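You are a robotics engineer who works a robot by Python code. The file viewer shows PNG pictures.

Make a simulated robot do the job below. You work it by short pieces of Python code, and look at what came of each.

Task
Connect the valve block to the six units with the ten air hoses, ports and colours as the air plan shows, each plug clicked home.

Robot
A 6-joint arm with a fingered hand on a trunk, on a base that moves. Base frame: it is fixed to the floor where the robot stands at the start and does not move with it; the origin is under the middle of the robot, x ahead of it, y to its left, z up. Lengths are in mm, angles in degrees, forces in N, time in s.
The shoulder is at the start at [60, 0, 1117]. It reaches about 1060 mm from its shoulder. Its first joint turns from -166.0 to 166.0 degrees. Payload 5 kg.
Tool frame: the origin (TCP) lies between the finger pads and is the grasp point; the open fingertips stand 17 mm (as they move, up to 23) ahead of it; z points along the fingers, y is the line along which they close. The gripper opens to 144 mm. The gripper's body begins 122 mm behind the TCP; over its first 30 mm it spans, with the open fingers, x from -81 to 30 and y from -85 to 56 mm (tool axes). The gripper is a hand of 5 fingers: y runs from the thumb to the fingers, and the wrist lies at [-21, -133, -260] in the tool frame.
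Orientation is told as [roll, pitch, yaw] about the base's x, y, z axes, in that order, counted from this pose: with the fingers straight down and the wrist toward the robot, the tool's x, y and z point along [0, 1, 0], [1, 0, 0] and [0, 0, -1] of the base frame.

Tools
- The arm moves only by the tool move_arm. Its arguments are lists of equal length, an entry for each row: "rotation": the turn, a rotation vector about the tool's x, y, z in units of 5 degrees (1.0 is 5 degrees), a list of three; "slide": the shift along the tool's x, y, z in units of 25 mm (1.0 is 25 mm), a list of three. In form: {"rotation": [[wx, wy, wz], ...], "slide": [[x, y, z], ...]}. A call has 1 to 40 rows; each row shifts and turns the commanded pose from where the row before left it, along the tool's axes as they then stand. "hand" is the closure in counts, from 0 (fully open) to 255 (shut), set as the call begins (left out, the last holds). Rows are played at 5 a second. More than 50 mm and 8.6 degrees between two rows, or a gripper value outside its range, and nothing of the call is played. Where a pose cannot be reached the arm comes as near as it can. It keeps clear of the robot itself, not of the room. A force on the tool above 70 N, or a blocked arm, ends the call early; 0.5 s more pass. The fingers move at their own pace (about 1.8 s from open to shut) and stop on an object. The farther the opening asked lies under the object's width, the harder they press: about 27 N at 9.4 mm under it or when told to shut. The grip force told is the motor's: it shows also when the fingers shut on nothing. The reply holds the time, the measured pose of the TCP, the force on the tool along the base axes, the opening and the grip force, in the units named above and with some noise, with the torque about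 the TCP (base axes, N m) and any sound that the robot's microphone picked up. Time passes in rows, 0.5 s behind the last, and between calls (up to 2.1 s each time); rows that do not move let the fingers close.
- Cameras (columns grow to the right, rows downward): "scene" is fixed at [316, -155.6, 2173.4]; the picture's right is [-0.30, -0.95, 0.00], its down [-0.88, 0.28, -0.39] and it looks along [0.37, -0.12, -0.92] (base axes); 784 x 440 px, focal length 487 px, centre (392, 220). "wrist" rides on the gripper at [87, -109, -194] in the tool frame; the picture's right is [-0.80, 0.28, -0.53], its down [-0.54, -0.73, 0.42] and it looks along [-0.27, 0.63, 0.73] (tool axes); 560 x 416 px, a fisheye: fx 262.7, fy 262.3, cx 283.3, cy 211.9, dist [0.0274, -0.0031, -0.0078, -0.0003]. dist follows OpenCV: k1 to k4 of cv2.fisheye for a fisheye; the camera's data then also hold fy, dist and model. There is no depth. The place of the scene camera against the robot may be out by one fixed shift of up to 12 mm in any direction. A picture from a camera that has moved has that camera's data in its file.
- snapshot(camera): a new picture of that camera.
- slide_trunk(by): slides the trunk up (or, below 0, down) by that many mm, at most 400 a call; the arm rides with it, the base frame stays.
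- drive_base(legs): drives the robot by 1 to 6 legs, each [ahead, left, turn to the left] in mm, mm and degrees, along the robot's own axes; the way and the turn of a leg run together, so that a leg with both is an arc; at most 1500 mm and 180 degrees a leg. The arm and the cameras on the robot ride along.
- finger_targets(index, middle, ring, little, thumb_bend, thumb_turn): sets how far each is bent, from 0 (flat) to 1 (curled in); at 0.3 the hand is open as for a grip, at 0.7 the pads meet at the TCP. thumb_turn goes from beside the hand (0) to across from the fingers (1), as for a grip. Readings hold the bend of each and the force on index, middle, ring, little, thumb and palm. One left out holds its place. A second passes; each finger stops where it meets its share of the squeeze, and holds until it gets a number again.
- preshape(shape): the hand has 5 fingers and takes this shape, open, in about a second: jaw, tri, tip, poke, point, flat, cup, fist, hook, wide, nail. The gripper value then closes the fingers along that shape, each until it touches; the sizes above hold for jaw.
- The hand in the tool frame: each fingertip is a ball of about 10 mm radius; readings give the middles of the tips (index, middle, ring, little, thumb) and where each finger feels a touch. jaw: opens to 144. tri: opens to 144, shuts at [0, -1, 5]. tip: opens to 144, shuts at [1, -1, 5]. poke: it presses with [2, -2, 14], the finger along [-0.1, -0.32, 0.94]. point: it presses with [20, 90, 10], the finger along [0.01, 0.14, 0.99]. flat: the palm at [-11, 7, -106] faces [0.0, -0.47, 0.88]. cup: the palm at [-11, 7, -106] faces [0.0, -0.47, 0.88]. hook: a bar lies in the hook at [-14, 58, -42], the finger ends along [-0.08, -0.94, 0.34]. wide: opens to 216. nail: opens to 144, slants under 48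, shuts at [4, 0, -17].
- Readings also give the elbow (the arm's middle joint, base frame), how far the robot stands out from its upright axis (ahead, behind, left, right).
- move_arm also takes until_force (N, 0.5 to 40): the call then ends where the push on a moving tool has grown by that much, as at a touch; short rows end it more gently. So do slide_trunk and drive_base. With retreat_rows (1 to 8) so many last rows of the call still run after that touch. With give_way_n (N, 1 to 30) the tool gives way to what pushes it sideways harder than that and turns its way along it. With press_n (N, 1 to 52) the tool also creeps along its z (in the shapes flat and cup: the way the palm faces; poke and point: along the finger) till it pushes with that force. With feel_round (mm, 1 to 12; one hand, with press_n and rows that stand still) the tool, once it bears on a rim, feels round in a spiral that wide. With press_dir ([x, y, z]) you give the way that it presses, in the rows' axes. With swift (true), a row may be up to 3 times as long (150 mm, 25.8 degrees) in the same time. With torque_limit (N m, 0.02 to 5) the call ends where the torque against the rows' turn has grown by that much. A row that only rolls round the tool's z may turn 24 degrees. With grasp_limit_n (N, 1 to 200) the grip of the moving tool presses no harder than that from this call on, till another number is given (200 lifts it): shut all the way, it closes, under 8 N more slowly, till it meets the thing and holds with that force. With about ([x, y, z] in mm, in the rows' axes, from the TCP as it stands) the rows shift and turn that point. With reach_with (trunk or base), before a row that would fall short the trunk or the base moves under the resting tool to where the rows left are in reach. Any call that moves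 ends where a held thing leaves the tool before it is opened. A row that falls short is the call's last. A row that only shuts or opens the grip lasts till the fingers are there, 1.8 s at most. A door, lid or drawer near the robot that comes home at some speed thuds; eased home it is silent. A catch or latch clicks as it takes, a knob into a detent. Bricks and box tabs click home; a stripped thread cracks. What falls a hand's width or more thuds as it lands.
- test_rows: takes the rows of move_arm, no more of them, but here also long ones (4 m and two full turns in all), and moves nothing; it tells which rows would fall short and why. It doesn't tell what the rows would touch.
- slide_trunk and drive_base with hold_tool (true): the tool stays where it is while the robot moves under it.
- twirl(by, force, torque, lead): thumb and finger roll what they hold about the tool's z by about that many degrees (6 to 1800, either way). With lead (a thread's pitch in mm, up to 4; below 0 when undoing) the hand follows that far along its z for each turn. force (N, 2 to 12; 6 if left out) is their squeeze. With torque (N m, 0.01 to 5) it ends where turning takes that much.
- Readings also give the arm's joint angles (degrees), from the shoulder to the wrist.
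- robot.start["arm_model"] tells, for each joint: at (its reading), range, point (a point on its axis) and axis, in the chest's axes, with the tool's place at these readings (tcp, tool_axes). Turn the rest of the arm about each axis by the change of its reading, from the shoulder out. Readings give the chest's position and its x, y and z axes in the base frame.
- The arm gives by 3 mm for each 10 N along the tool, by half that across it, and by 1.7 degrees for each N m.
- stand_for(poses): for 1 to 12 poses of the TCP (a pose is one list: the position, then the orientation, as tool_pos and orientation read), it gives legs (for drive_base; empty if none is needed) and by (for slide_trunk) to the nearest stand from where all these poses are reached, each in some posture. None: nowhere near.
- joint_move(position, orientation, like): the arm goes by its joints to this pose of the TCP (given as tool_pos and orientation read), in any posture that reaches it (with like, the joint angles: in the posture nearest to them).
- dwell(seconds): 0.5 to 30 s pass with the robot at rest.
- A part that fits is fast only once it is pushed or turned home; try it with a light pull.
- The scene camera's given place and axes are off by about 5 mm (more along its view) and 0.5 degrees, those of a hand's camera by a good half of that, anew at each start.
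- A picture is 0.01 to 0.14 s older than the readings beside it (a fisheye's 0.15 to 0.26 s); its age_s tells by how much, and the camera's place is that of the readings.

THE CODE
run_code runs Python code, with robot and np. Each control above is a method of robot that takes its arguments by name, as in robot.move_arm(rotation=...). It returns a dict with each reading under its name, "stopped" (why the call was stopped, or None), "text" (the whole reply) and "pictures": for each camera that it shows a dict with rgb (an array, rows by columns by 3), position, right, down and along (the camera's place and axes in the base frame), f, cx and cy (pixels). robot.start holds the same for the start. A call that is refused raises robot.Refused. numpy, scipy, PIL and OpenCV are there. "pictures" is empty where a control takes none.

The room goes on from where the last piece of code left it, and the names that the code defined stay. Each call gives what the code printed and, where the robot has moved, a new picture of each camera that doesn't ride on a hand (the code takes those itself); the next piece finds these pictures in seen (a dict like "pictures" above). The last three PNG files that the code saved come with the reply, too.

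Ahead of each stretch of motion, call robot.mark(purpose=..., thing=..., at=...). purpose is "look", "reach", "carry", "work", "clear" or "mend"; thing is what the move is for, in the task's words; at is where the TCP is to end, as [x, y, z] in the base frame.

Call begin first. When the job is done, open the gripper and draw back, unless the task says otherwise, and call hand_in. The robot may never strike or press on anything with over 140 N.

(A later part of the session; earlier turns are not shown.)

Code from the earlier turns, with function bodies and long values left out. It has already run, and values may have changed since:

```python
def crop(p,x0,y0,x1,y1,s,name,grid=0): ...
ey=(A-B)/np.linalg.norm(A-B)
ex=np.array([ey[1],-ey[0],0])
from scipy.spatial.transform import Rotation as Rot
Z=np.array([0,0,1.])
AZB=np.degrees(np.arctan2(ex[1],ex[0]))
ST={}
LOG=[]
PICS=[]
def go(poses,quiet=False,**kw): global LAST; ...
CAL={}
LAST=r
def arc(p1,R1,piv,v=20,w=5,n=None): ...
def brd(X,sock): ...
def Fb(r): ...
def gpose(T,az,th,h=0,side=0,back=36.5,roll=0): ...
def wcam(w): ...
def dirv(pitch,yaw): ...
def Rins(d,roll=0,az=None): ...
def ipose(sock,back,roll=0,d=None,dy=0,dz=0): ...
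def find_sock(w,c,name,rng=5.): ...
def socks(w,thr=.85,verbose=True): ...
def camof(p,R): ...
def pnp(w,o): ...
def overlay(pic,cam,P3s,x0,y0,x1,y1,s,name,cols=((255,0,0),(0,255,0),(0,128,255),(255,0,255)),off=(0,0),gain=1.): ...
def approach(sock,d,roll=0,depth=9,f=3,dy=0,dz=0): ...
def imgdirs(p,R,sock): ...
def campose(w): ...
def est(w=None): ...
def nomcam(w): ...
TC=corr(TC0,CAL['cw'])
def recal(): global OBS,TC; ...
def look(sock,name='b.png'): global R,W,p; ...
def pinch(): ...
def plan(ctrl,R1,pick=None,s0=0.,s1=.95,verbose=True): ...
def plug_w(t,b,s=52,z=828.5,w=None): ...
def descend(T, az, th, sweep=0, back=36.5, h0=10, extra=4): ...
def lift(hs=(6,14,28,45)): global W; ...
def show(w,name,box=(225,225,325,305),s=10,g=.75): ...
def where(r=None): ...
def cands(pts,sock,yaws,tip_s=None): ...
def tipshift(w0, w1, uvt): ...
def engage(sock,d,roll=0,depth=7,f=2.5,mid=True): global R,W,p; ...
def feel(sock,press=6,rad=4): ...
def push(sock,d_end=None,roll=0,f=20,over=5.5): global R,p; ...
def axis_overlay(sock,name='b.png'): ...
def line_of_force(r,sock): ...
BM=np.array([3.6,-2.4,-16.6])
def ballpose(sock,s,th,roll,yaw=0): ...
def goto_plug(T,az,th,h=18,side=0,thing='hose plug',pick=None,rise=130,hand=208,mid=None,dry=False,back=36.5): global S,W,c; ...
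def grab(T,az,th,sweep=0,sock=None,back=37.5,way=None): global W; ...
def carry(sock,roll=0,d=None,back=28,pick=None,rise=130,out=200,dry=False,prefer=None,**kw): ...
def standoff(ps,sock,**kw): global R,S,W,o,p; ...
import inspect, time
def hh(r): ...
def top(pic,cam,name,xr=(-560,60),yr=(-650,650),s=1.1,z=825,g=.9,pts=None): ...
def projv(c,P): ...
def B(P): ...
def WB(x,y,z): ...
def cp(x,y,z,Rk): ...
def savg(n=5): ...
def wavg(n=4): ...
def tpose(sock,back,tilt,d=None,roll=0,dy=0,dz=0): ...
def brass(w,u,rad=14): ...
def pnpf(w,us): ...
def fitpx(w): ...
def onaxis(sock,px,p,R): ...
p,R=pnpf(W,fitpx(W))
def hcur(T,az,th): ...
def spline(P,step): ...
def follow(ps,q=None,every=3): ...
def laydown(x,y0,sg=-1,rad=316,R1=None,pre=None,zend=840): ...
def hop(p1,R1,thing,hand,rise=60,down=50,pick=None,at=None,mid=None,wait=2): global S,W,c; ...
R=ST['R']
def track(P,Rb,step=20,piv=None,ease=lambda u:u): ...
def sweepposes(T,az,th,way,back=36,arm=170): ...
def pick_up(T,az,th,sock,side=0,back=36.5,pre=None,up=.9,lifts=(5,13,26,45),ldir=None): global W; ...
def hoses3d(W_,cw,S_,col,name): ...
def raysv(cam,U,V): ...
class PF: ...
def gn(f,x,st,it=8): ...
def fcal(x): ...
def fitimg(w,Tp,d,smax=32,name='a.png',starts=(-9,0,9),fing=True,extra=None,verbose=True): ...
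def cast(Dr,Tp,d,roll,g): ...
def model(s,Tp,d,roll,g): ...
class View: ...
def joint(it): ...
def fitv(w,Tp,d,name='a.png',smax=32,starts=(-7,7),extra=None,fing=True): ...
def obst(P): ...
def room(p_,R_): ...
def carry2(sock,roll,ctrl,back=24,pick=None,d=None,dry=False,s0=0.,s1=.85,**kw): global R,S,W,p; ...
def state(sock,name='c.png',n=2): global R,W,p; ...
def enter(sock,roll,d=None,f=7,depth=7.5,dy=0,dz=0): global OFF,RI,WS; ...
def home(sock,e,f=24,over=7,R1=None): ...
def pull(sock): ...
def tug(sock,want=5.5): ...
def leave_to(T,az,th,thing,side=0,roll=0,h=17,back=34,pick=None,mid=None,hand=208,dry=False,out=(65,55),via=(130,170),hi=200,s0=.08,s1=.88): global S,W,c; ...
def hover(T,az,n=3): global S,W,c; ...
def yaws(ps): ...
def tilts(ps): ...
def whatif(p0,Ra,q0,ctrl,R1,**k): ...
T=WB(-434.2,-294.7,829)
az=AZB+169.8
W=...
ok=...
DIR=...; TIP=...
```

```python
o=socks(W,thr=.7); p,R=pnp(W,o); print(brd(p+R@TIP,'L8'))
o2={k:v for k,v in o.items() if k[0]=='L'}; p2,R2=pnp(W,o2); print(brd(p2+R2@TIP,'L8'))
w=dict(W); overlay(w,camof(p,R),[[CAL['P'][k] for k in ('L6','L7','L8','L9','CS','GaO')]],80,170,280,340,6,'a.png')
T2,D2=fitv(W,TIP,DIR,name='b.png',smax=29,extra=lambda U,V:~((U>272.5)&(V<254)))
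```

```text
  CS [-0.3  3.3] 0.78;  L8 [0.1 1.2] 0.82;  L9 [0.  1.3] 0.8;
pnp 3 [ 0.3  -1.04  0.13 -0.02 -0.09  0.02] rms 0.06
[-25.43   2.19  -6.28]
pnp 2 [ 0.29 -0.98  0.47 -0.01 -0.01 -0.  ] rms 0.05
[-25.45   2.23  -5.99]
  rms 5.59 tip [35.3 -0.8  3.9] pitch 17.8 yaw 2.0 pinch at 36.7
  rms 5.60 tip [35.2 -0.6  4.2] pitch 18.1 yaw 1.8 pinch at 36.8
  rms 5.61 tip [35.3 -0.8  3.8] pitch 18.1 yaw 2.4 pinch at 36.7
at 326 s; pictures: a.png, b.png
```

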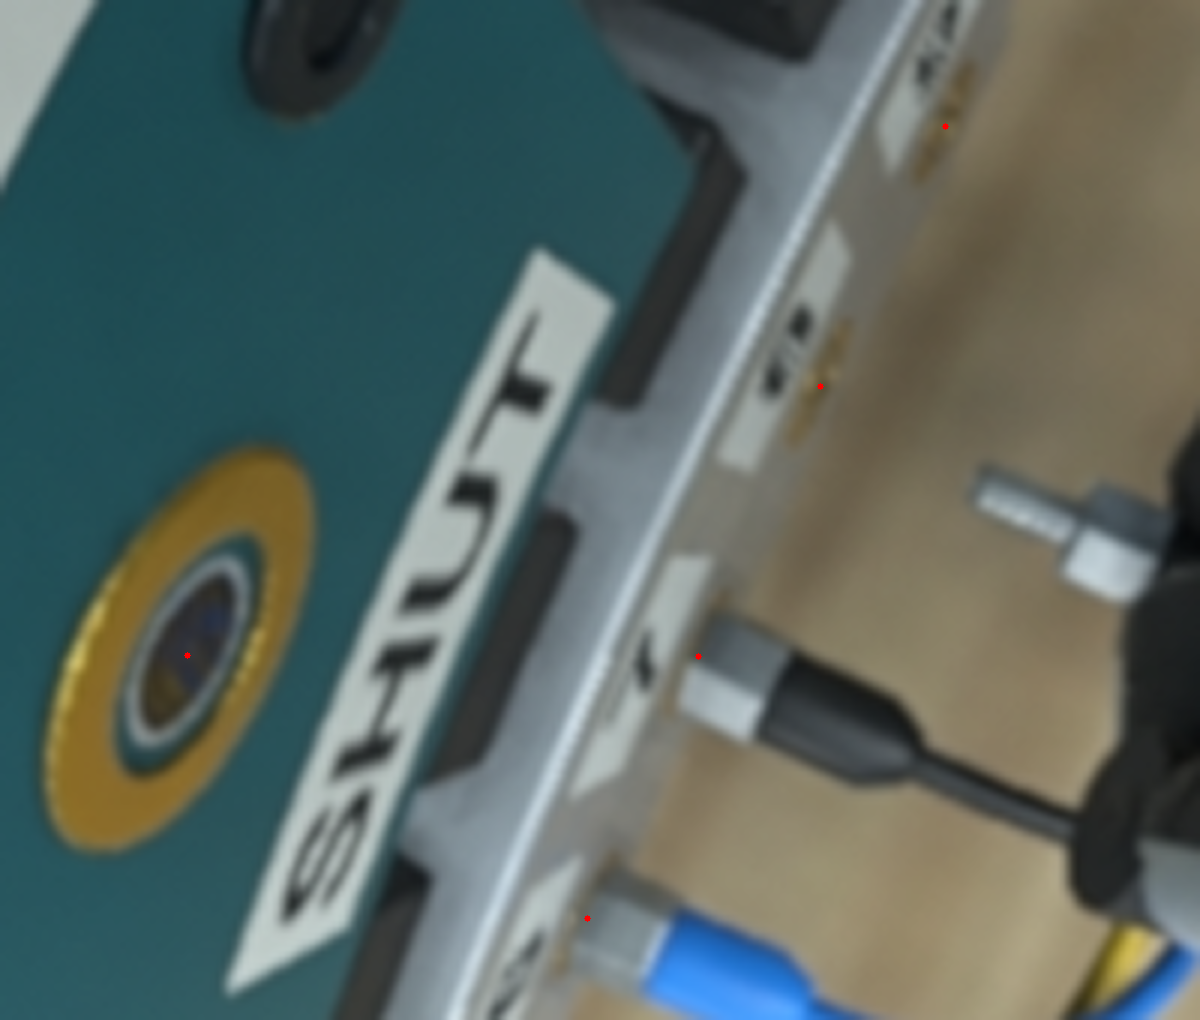

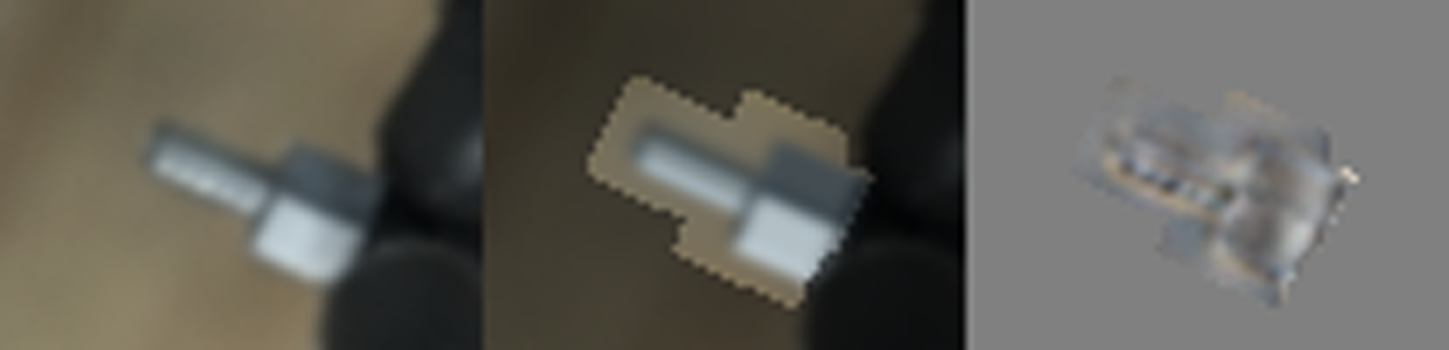

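```python
socks.__defaults__=(.74,True)
def plug_in(sock,roll,d=None,**k):
    e=enter(sock,roll,d,**k)
    if LAST['stopped'] and e[0]<3.0: print('ON THE RIM'); return False
    sn,e=home(sock,e-np.array([1.,0,0]))
    if not sn: print('NO SNAP'); return False
    F=pull(sock); return F>2.5
TIP,DIR=np.array([35.4,-.9,3.5]),dirv(17.5,1.8)
print(plug_in('L8',26)); crop(W,0,0,560,416,2,'b.png')
```

```text
stopped in row 8: 
tip [ 0.15 -2.07 -0.85] F [-2.1  0.6  0.9] grip 1.5 26.9 [[5.6, 11.1, -14.7], [1.5, -15.9, -16.8]] heard None shift [ 1.  -0.3]
ON THE RIM
False
at 328 s; pictures: scene, c.png, b.png
```

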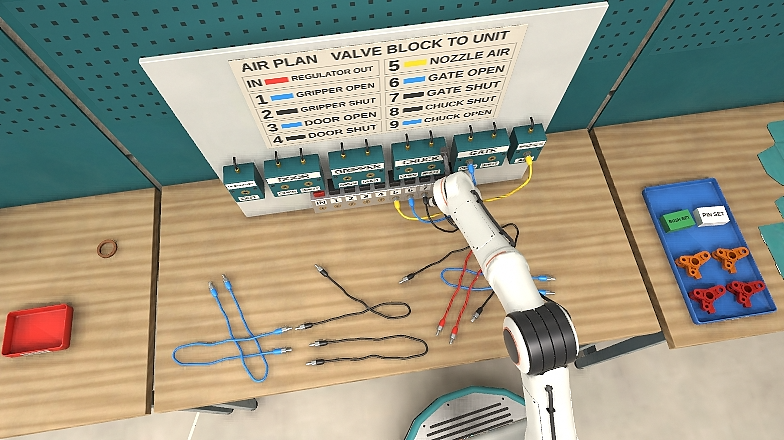

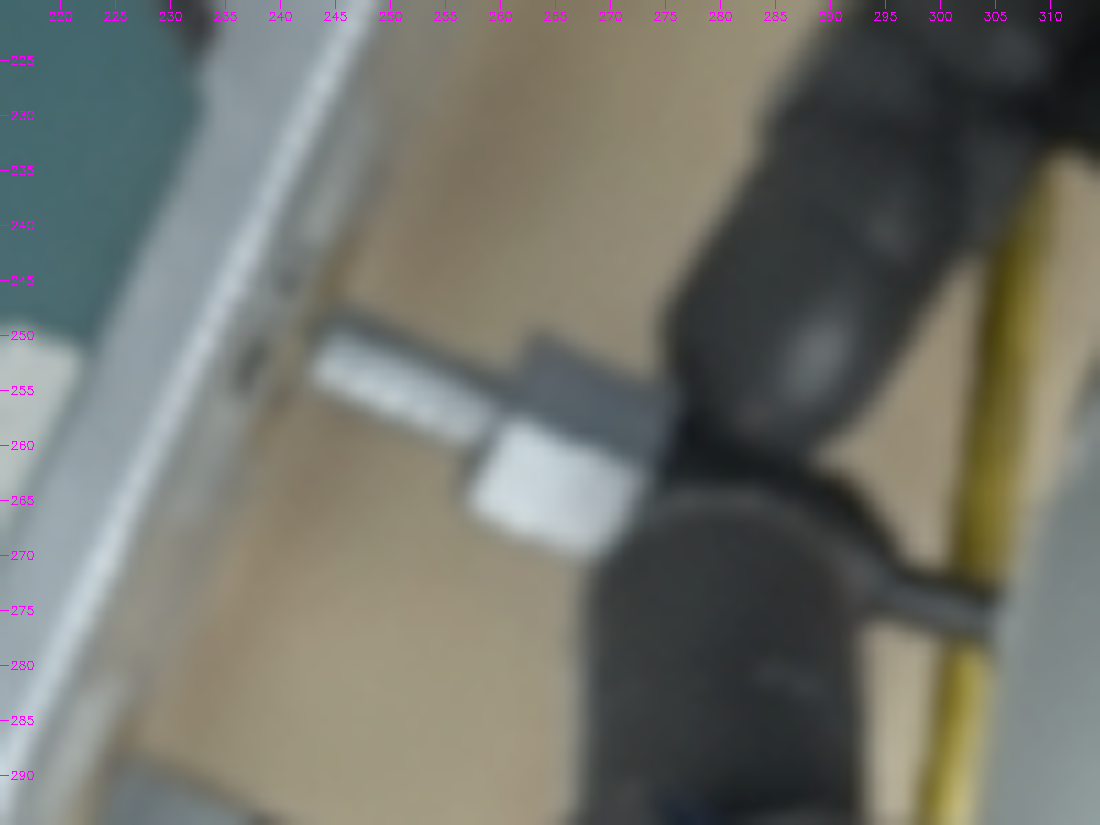

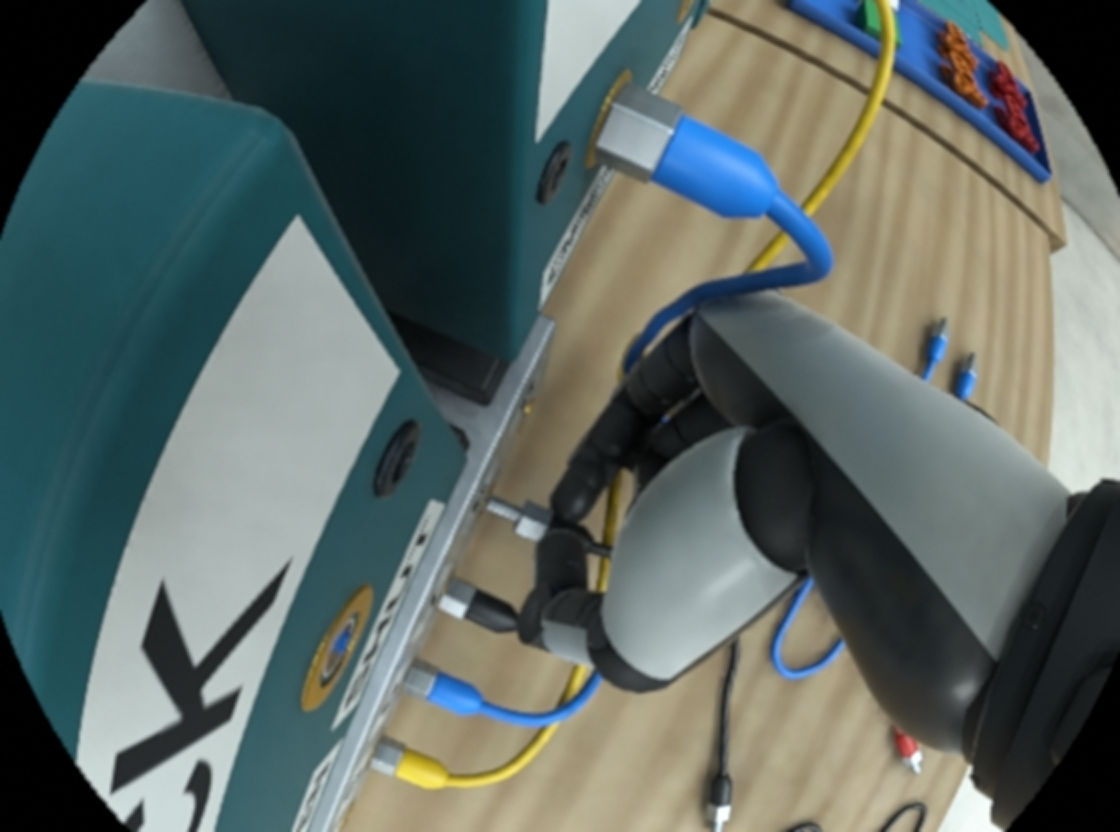

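```python
W=wavg(4); c=wcam(W)
find_src=inspect.getsource(find_sock).replace('<.12','<.04'); exec(find_src)
o=socks(W,thr=.6); p,R=pnp(W,{k:v for k,v in o.items() if k!='L8'}); print(brd(p+R@TIP,'L8'))
T2,D2=fitv(W,TIP,DIR,name='b.png',smax=29,extra=lambda U,V:~((U>273.5)&(V<254))&(U>244.5-(V-250)*.4))
print(brd(p+R@T2,'L8'),R@(TIP-TC['position'])/np.linalg.norm(TIP-TC['position']))
w=dict(W); overlay(w,camof(p,R),[[CAL['P'][k]+ey*s for k in ('L7','L8','L9') for s in (-10,0,10)]],205,190,290,310,9,'a.png')
```

```text
CS [1.  2.3] 0.8;  L8 [1.  0.3] 0.51;  L9 [1.  1.8] 0.56;
pnp 1 [ 0.37 -0.44 -0.04  0.03  0.03 -0.01] rms 0.0
[ 0.14 -1.47 -1.04]
  rms 5.38 tip [35.3 -1.4  3.1] pitch 19.0 yaw 1.1 pinch at 36.2
  rms 5.41 tip [35.4 -1.5  3.1] pitch 18.2 yaw 0.7 pinch at 36.2
  rms 5.41 tip [35.9 -1.8  2.2] pitch 15.7 yaw -0.1 pinch at 36.0
[ 0.01 -1.21 -0.21] [ 0.06 -0.04 -1.  ]
at 328 s; pictures: b.png, a.png
```

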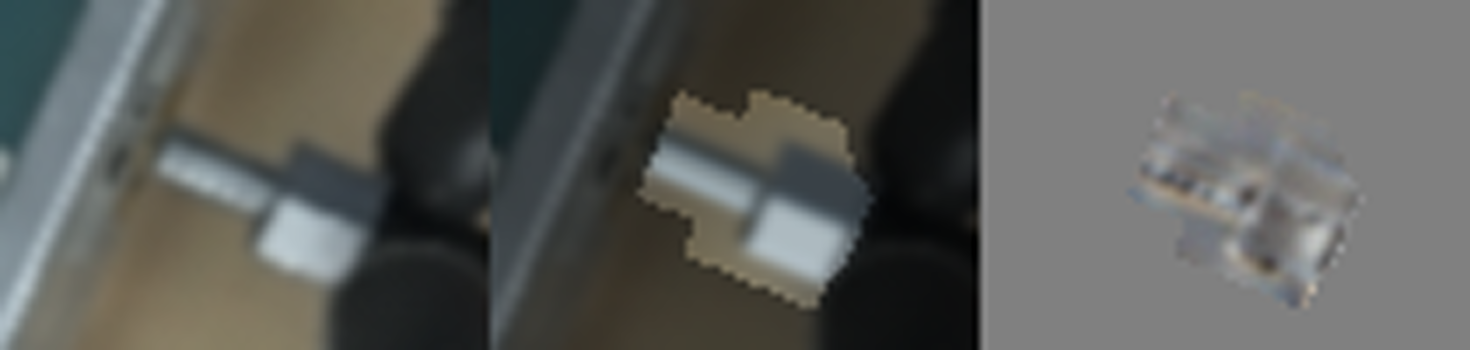

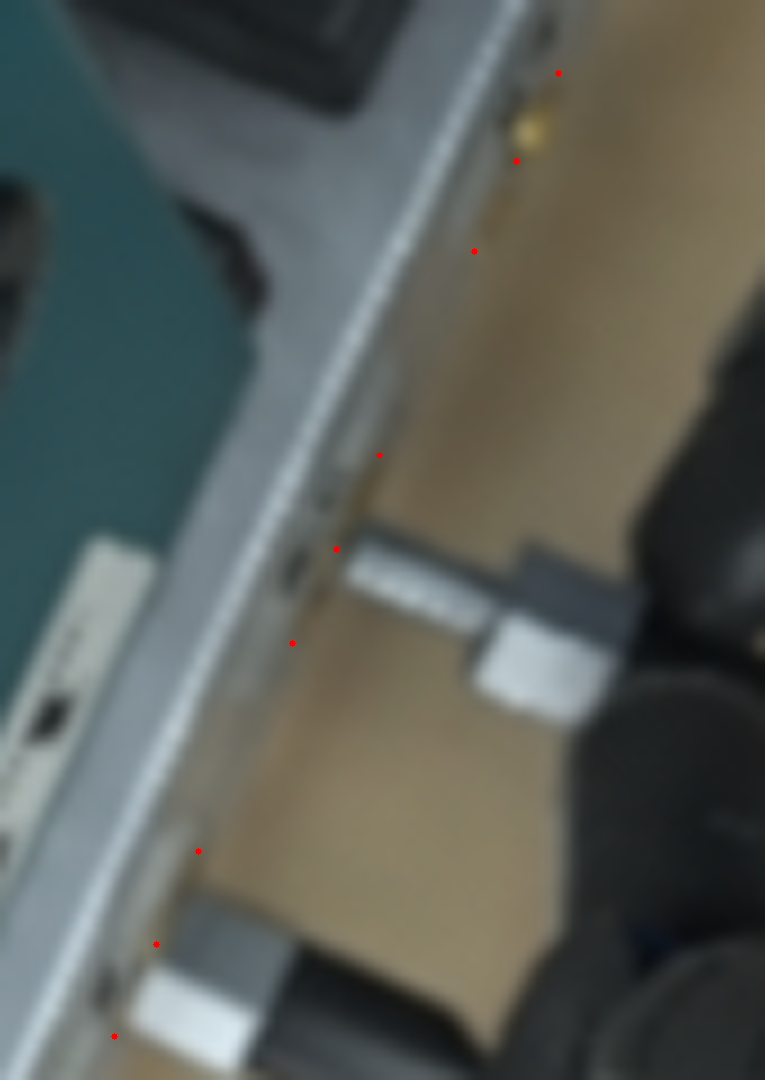

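```python
def slide(sock,dy,dz,n=7,f=4):
    p0=ST['p'].copy(); R_=ST['R']; dn=(R_.T@ex).round(4).tolist()
    go([(p0+(ey*dy+Z*dz)*min(1,k/n),R_) for k in range(1,n+2)],press_n=f,press_dir=dn,quiet=True); return state(sock)
OFF=p-est(W)[0]; ST['p'],ST['R']=p,R
e=slide('L8',1.0,-3.0)
```

```text
tip [ 1.5  -0.09 -2.97] F [-1.5  0.6  2. ] grip 1.4 27.4 [[5.6, 11.1, -14.7], [1.5, -15.9, -16.8]] heard None shift [1.  0.4]
at 330 s; pictures: scene, c.png
```

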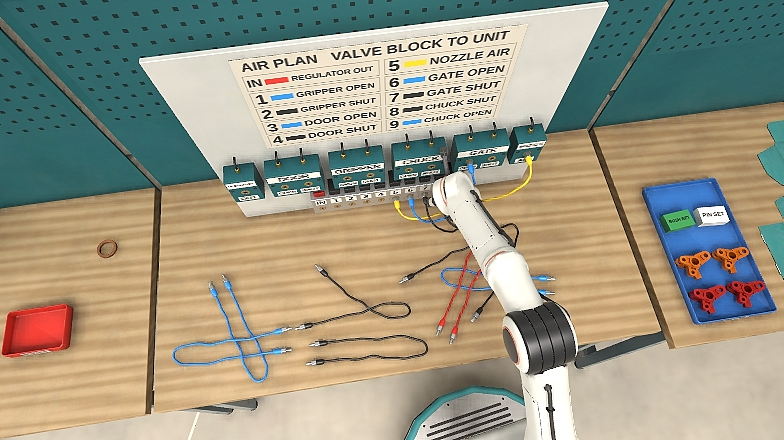

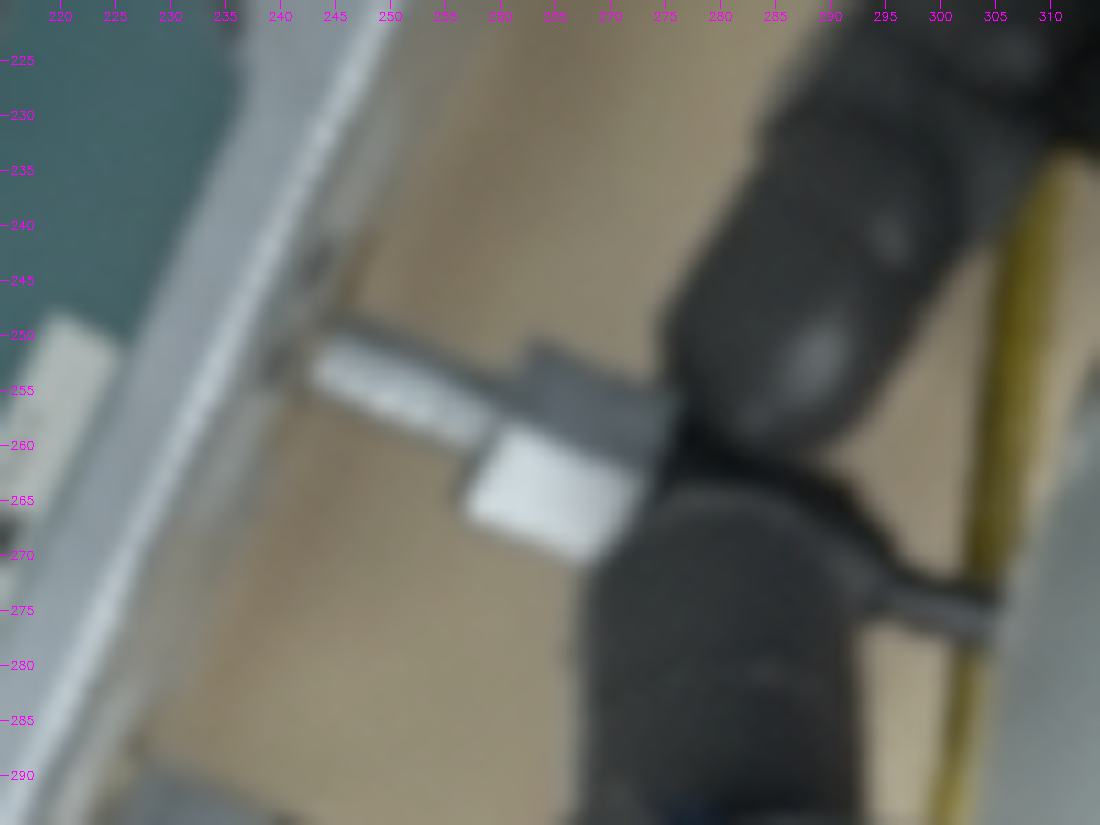

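```python
p0=ST['p'].copy(); R_=ST['R']
go([(p0+ex*s+Z*min(.6,s*.4),R_) for s in (1.5,3.5,5.5,7.5)],until_force=8,quiet=True); print(LAST['stopped']); e=state('L8')
if not LAST['stopped'] or e[0]>4:
    sn,e=home('L8',e-np.array([1.,0,0]))
    if sn: pull('L8')
crop(W,0,0,560,416,2,'b.png')
```

```text
None
tip [ 6.65 -0.81 -3.33] F [-8.4  1.4  1.5] grip 1.3 26.9 [[5.6, 11.1, -14.7], [1.5, -15.9, -16.8]] heard None shift [1.  0.6]
None
tip [16.94 -2.39 -2.43] F [-29.   -0.1   6.1] grip 2.4 26.9 [[5.6, 11.1, -14.7], [-3.6, -16.1, -17.0]] heard None shift [ 0.2 -4.9]
at 333 s; pictures: scene, c.png, b.png
```

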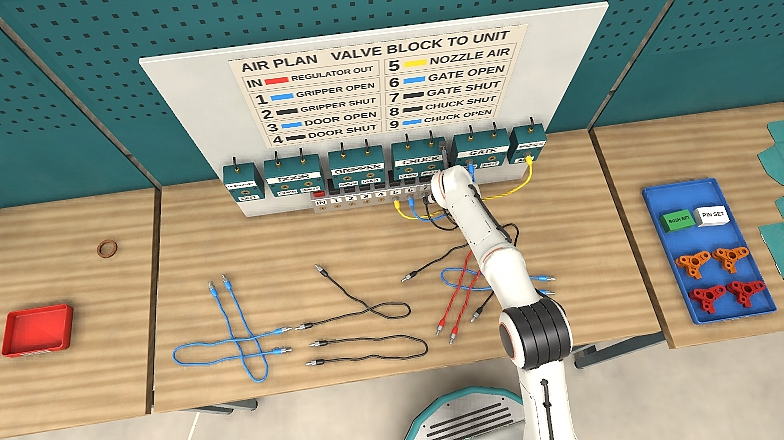

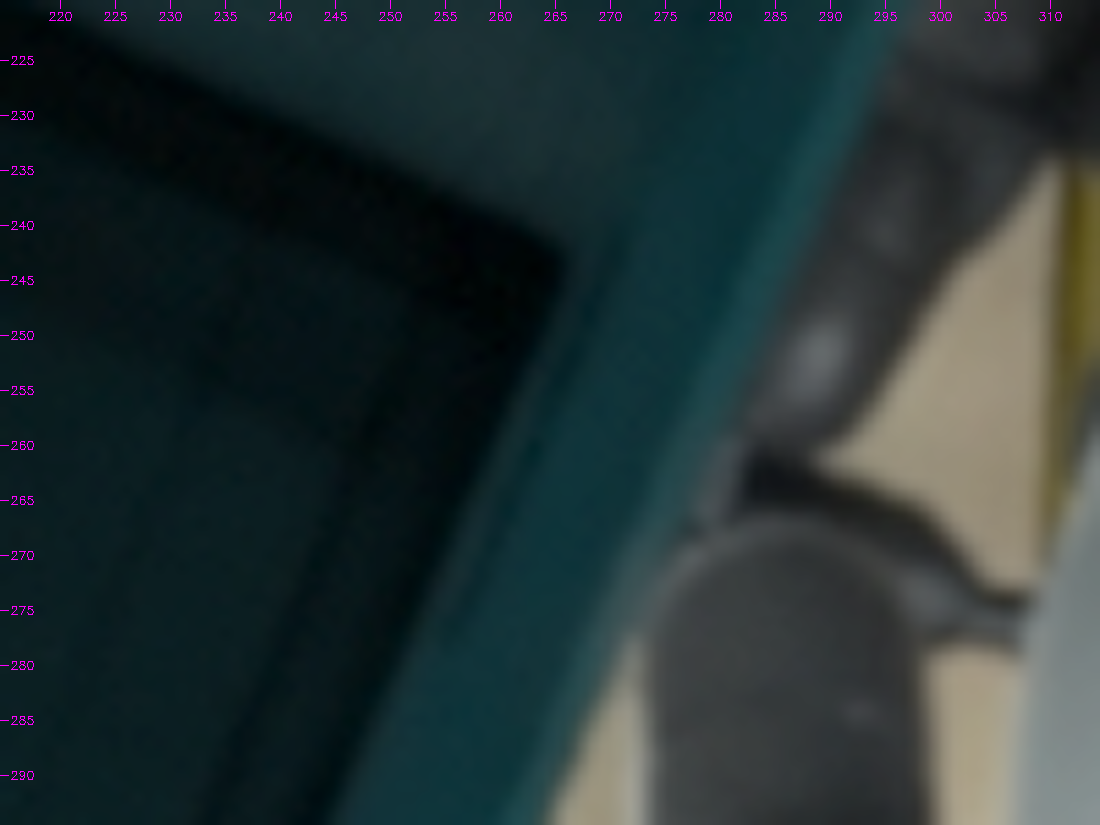

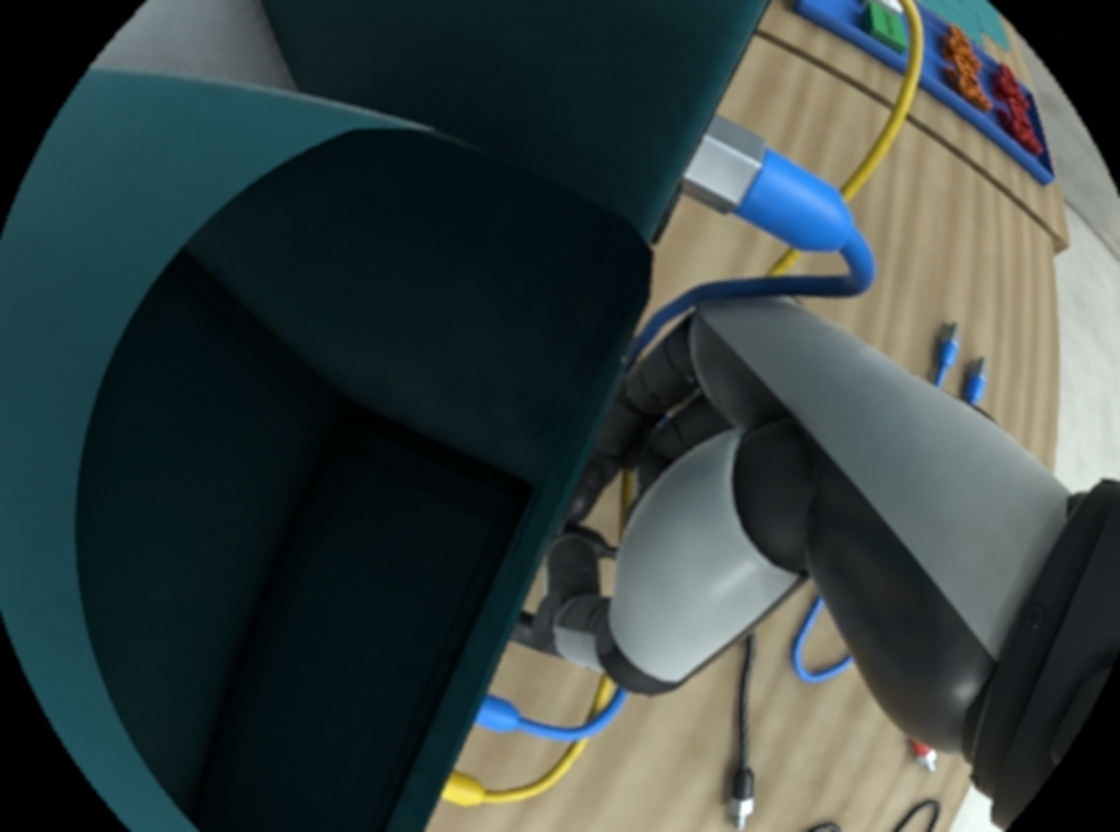

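```python
def Mb(r): M=np.array(r['wrist_torque'])*1000; return np.array([M@ex,M@ey,M[2]]).round()
for r_ in LOG[-4:]: print(Fb(r_),Mb(r_),r_['finger forces'],r_.get('touch'),np.array(r_['fingertips'])[[0,4]].tolist())
print(B(p),B(p+R@TC['position']),room(p,R),brd(p+R@pinch(),'L8'))
for px in ((303.3,276.2),): print(onaxis('L8',px,p,R))
for w_ in PICS[-3:]:
    pe,Re=est(w_); print(B(pe+OFF), np.degrees(Rot.from_matrix(Re@RI.T).as_rotvec()))
```

```text
[-2.1  0.6  0.9] [ -30. -136. -110.] [28.9, 0.0, 0.0, 0.0, 28.9, 0.0] [[2.7, 5.3, -10.0], None, None, None, [3.2, -9.4, -8.1]] [[5.6, 11.1, -14.7], [1.5, -15.9, -16.8]]
[-1.5  0.6  2. ] [-166. -106. -190.] [27.9, 0.0, 0.0, 0.0, 28.5, 0.1] [[2.6, 4.6, -10.6], None, None, None, [3.5, -8.9, -7.6]] [[5.6, 11.1, -14.7], [1.5, -15.9, -16.8]]
[-8.4  1.4  1.5] [-245. -189. -180.] [26.8, 0.0, 0.0, 0.1, 28.4, 0.0] [[2.6, 5.0, -9.5], None, None, None, [3.3, -8.9, -8.2]] [[5.6, 11.1, -14.7], [1.5, -15.9, -16.8]]
[-29.   -0.1   6.1] [-241. -411. -480.] [30.0, 0.0, 0.1, 0.0, 34.4, 0.0] [[1.1, 4.9, -9.1], None, None, None, [-6.4, -8.0, -9.9]] [[5.6, 11.1, -14.7], [-3.6, -16.1, -17.0]]
[ -17.81 -148.09  904.69] [   1.48 -141.85 1142.14] [-4. 75. 44. 17. 21. 62. 13. 81. 73. 31. 15.  8. 16.] [-23.27  -2.82  -1.79]
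[-41.11  -1.43   0.05]
[ -33.26 -146.21  904.08] [ 0.07 -0.07 -0.08]
[ -28.13 -146.87  903.85] [ 0.08  0.15 -0.19]
[ -17.81 -148.09  904.69] [ 0.1   0.05 -0.78]
at 333 s; pictures: none, as the robot has not moved
```

```python
p0=ST['p'].copy(); R_=ST['R']
go([(p0-ex*5+ey*.8+Z*1,R_),(p0-ex*10+ey*1.6+Z*2.2,R_)],quiet=True); e=state('L8'); print(Mb(LAST),brd(p+R@pinch(),'L8'),LAST.get('touch'))
```

```text
tip [16.65 -2.14 -1.63] F [-6.7 -1.8  1.8] grip 1.7 26.5 [[5.6, 11.1, -14.7], [-1.8, -15.7, -16.7]] heard None shift [ 0.6 -5. ]
[-168. -157. -310.] [-22.05  -2.69  -1.02] [[2.6, 5.2, -8.0], None, None, None, [-5.0, -8.3, -10.2]]
at 334 s; pictures: scene, c.png
```

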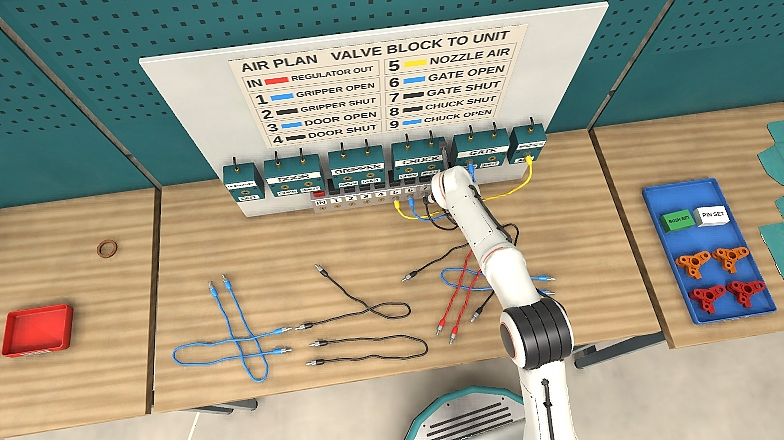

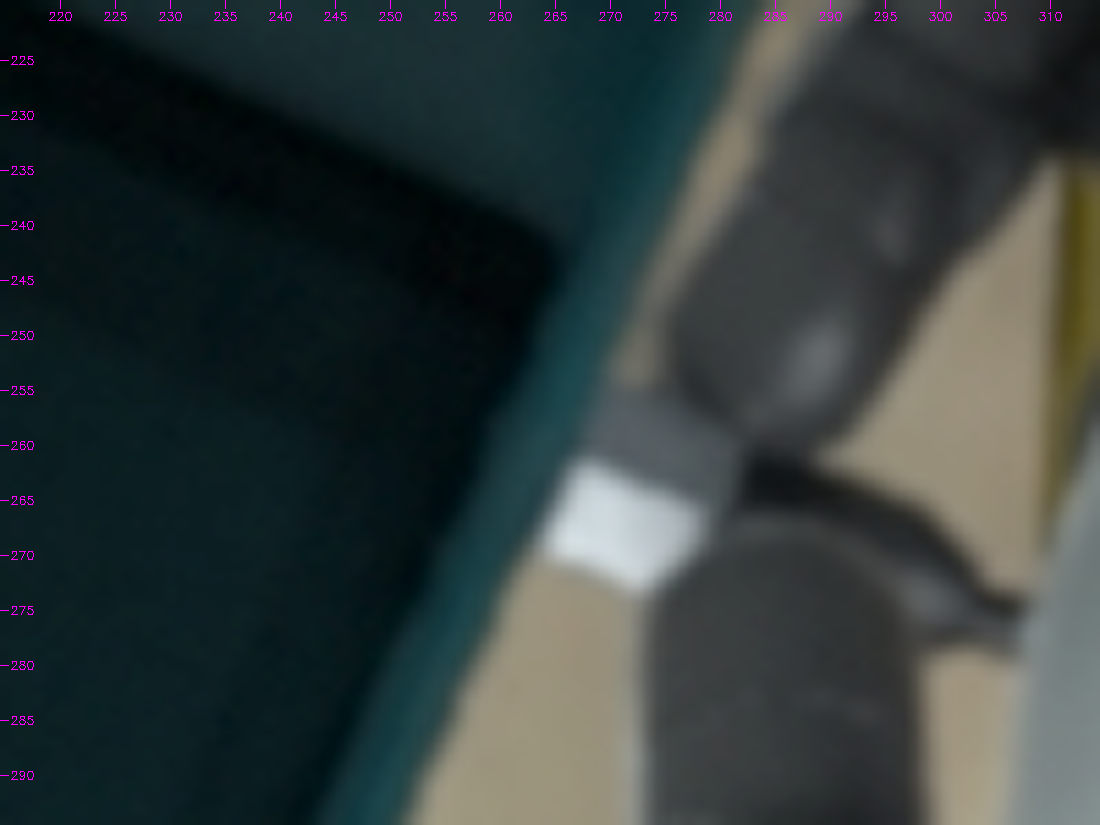

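```python
ST['p'],ST['R']=p-ex*(Fb(LAST)[0]/2.3),R   # the commanded pose lies ahead of the loaded one
p1,R1=ballpose('L8',25.5,24,26); print(room(*ballpose('L8',17,24,26)),B(p1+R1@TC['position']))
robot.mark(purpose='mend',thing='hose plug in port 8, grip it anew',at=p1.round().tolist())
pa=ST['p']-ex*3
go([(pa,ST['R'])],hand=230,quiet=True)
go(arc(p1,R1,BM,v=4,w=2.5)+[(p1,R1)])
W=wavg(4); o=socks(W,thr=.7); p,R=pnp(W,o); print(brd(p+R@BM,'L8'),Fb(LAST),Mb(LAST),LAST.get('touch'))
w=dict(W); w['rgb']=np.clip(255*(W['rgb']/255.)**.75,0,255).astype(np.uint8); overlay(w,camof(p,R),[[CAL['P']['L8']-ex*s for s in (0,6,18,41)]],225,220,325,295,11,'a.png'); crop(W,0,0,560,416,2,'b.png')
```

```text
[-2. 88. 57. 33. 31. 76. 17. 84. 70. 30. 23.  9. 14.] [ -23.61 -136.7  1136.76]
t 337.0 stop None p [864.4, -454.5, 898.1] F [-1.5, -0.7, -0.1] w 14.5 0.0 q [0, 39, 85, -36, 47, 115] tr 1116.6 {'touch': [[4.5, 9.0, -16.3], None, None, None, [3.1, -7.8, -18.5]], "joints allow a turn about the tool's z of": [140.0, -30.0]}
   meas-cmd [-4.25  3.12 -0.42] [0.21 0.06 0.54]
  CS [2.2 2.4] 0.78;  L8 [1.  0.2] 0.55;  L9 [1.4 1.1] 0.74;
pnp 2 [ 1.31 -0.71 -0.05 -0.08 -0.16  0.1 ] rms 0.06
[-27.86   1.91   0.01] [-1.4 -0.9 -0.1] [-21.   7. -80.] [[4.5, 9.0, -16.3], None, None, None, [3.1, -7.8, -18.5]]
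at 337 s; pictures: scene, a.png, b.png
```

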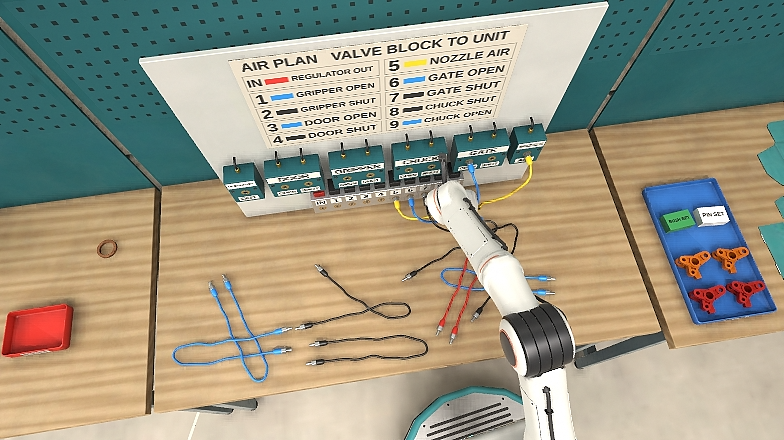

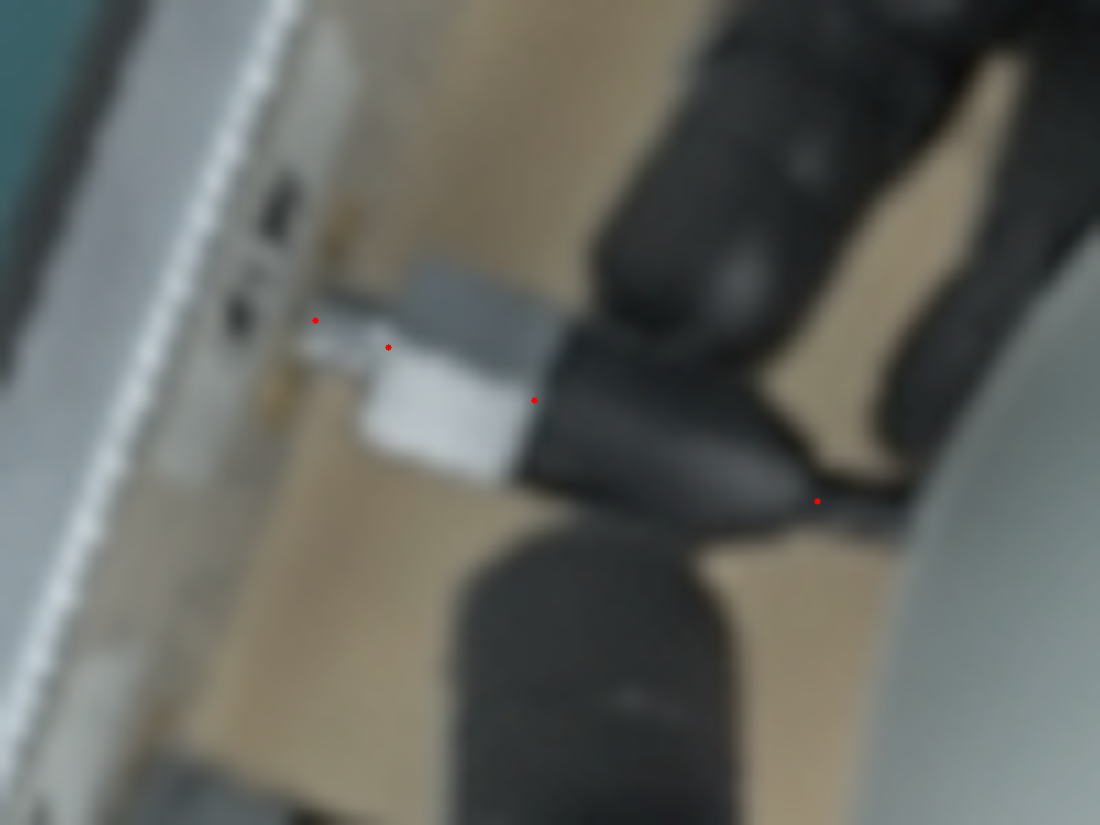

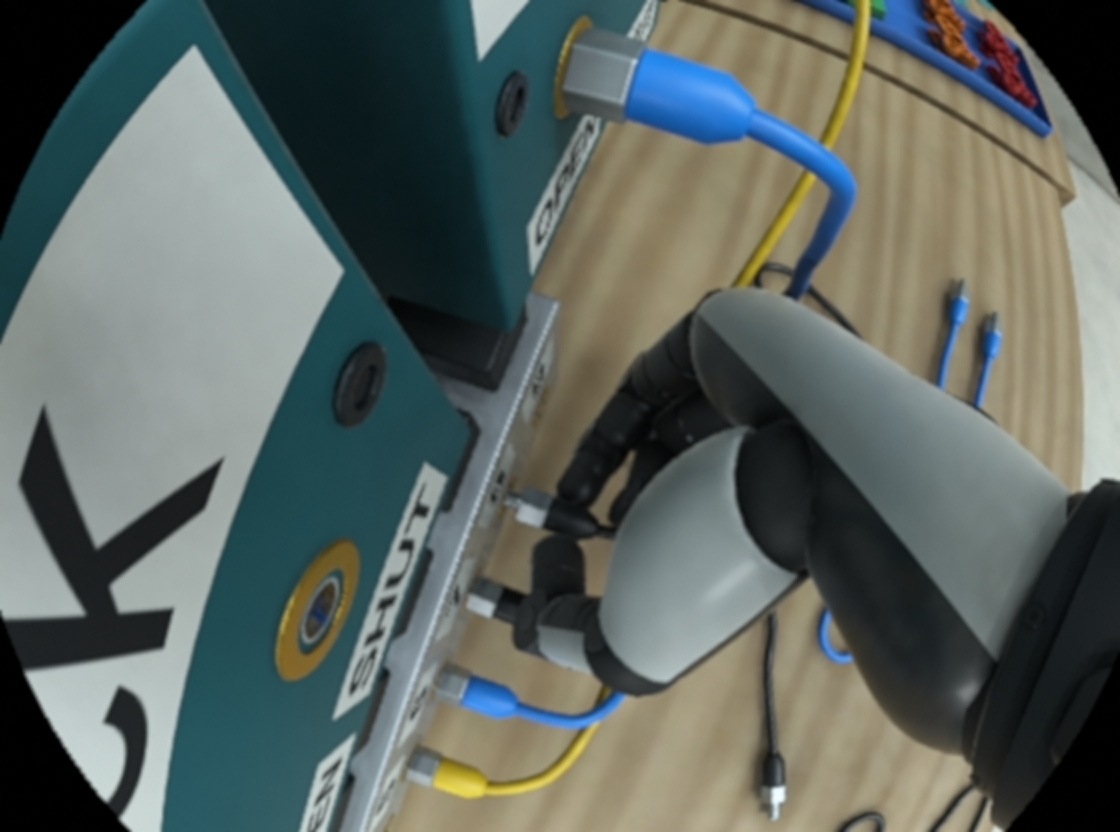

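```python
OFF=p-est(W)[0]; ST['p'],ST['R']=p,R; WS=W
TIP=R.T@(CAL['P']['L8']+ex*10-(p-ey*1.5+ex*1.5)); DIR=R.T@ex; print(TIP)
robot.mark(purpose='work',thing='hose plug into port 8',at=(CAL['P']['L8']-20*ex).round().tolist())
go([(p-ey*1.5+ex*1.5,R)]*2,hand=255,quiet=True); e=state('L8'); print(Mb(LAST),LAST.get('touch'))
sn,e=home('L8',np.array([10,0,0]),f=24,over=9); print(Mb(LAST),LAST.get('touch'))
if sn: pull('L8')
```

```text
[36.92 -1.69 -2.06]
tip [ 9.28 -0.09 -1.58] F [-6.2  0.3  0.4] grip 12.0 26.4 [[7.3, 14.6, -16.7], [3.7, -16.4, -19.3]] heard None shift [1.  1.1]
[  24.  -27. -170.] [[8.1, 8.4, -19.1], None, None, None, [3.6, -7.9, -19.0]]
None
tip [17.17 -0.15 -2.33] F [-24.9   1.7  -0.1] grip 12.4 26.8 [[7.7, 15.0, -17.0], [-1.9, -15.7, -19.9]] heard None shift [0.6 1.8]
[ -25. -368. -450.] [[8.5, 8.5, -18.8], None, None, None, [-1.2, -7.0, -21.2]]
at 340 s; pictures: scene, c.png
```

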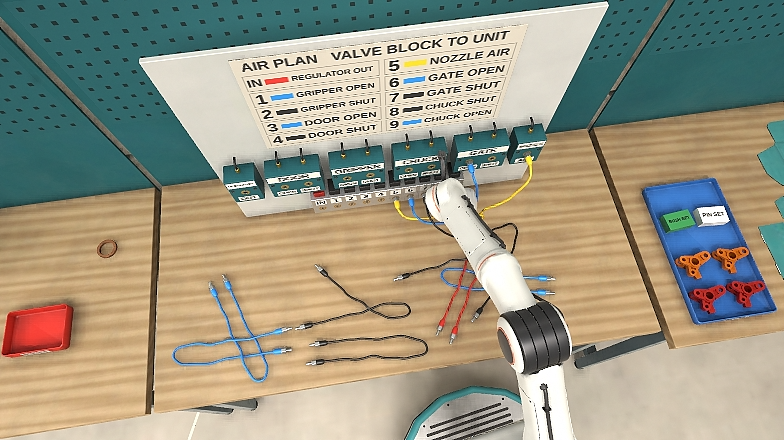

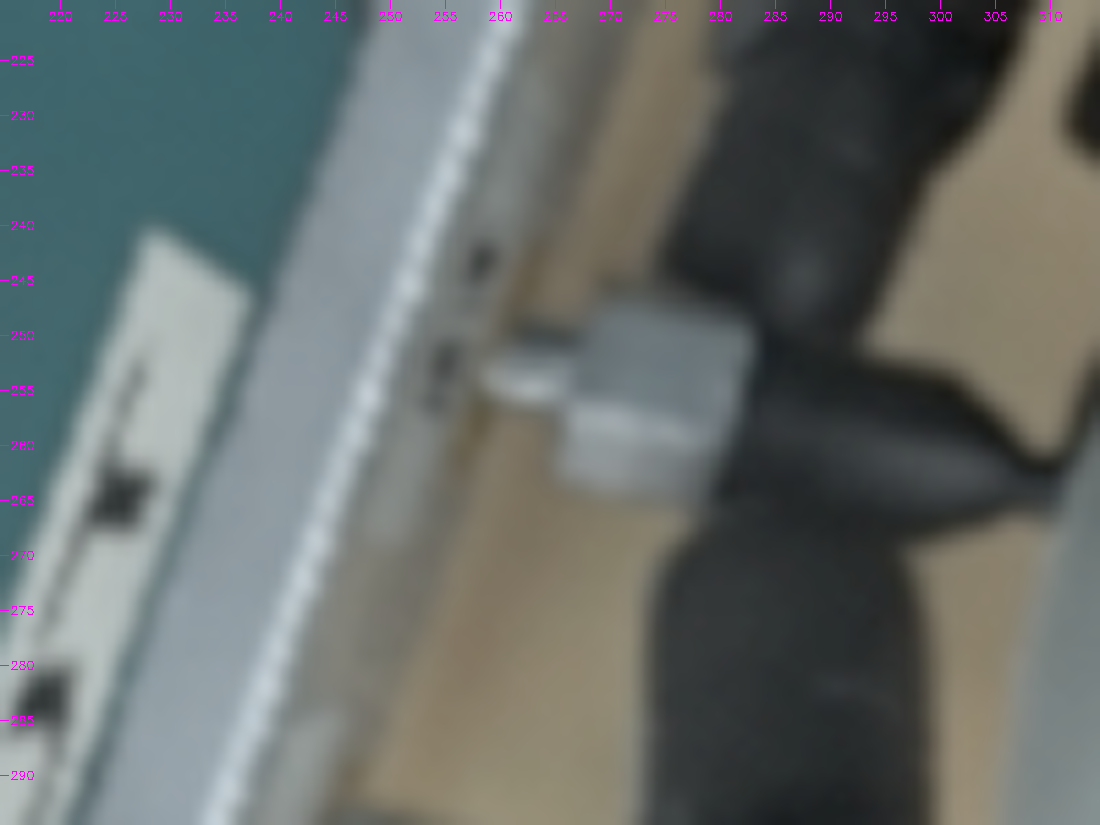

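```python
Fx=Fb(LAST)[0]; pc=p-ex*(Fx/3.4); ST['p'],ST['R']=pc,R
p1,R1=ballpose('L8',30,27,26,-13); print(room(*ballpose('L8',18,27,26,-13)),B(p1+R1@TC['position']))
robot.mark(purpose='mend',thing='hose plug in port 8, grip it anew',at=p1.round().tolist())
go([(p-ex*3,R)],quiet=True); print(Fb(LAST))
go([(ST['p'],ST['R'])]+arc(p1,R1,BM,v=4,w=3.5)+[(p1,R1)],hand=226)
W=wavg(4); o=socks(W,thr=.7); p,R=pnp(W,o); print(brd(p+R@BM,'L8'),Fb(LAST),Mb(LAST),LAST.get('touch'),np.array(LAST['fingertips'])[[0,4]])
w=dict(W); w['rgb']=np.clip(255*(W['rgb']/255.)**.75,0,255).astype(np.uint8); overlay(w,camof(p,R),[[CAL['P']['L8']-ex*s for s in (0,6,18,41)]],225,220,325,295,11,'a.png'); crop(W,0,0,560,416,2,'b.png')
```

```text
[-9. 69. 50. 41. 33. 72. 29. 80. 62. 37. 17. 22. 10.] [ -13.98 -137.42 1136.22]
[-6.2  2.6  0.5]
t 343.4 stop None p [863.7, -458.3, 901.6] F [1.0, 0.0, 0.2] w 16.9 0.0 q [-2, 42, 79, -41, 60, 123] tr 1117.4 {"joints allow a turn about the tool's z of": [130.0, -50.0]}
   meas-cmd [-0.58 -0.42  3.3 ] [-0.19  0.02  0.98]
  CS [-1.1  3.4] 0.73;  L8 [0.  1.3] 0.44;  L9 [1.  1.7] 0.55;
pnp 1 [-0.24 -0.77 -0.25  0.05 -0.02 -0.01] rms 0.01
[-29.92  -1.19   2.91] [1.  0.1 0.2] [27. 24. 50.] None [[  4.2  18.2 -15.6]
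 [  3.1 -18.8 -18.2]]
at 343 s; pictures: scene, a.png, b.png
```

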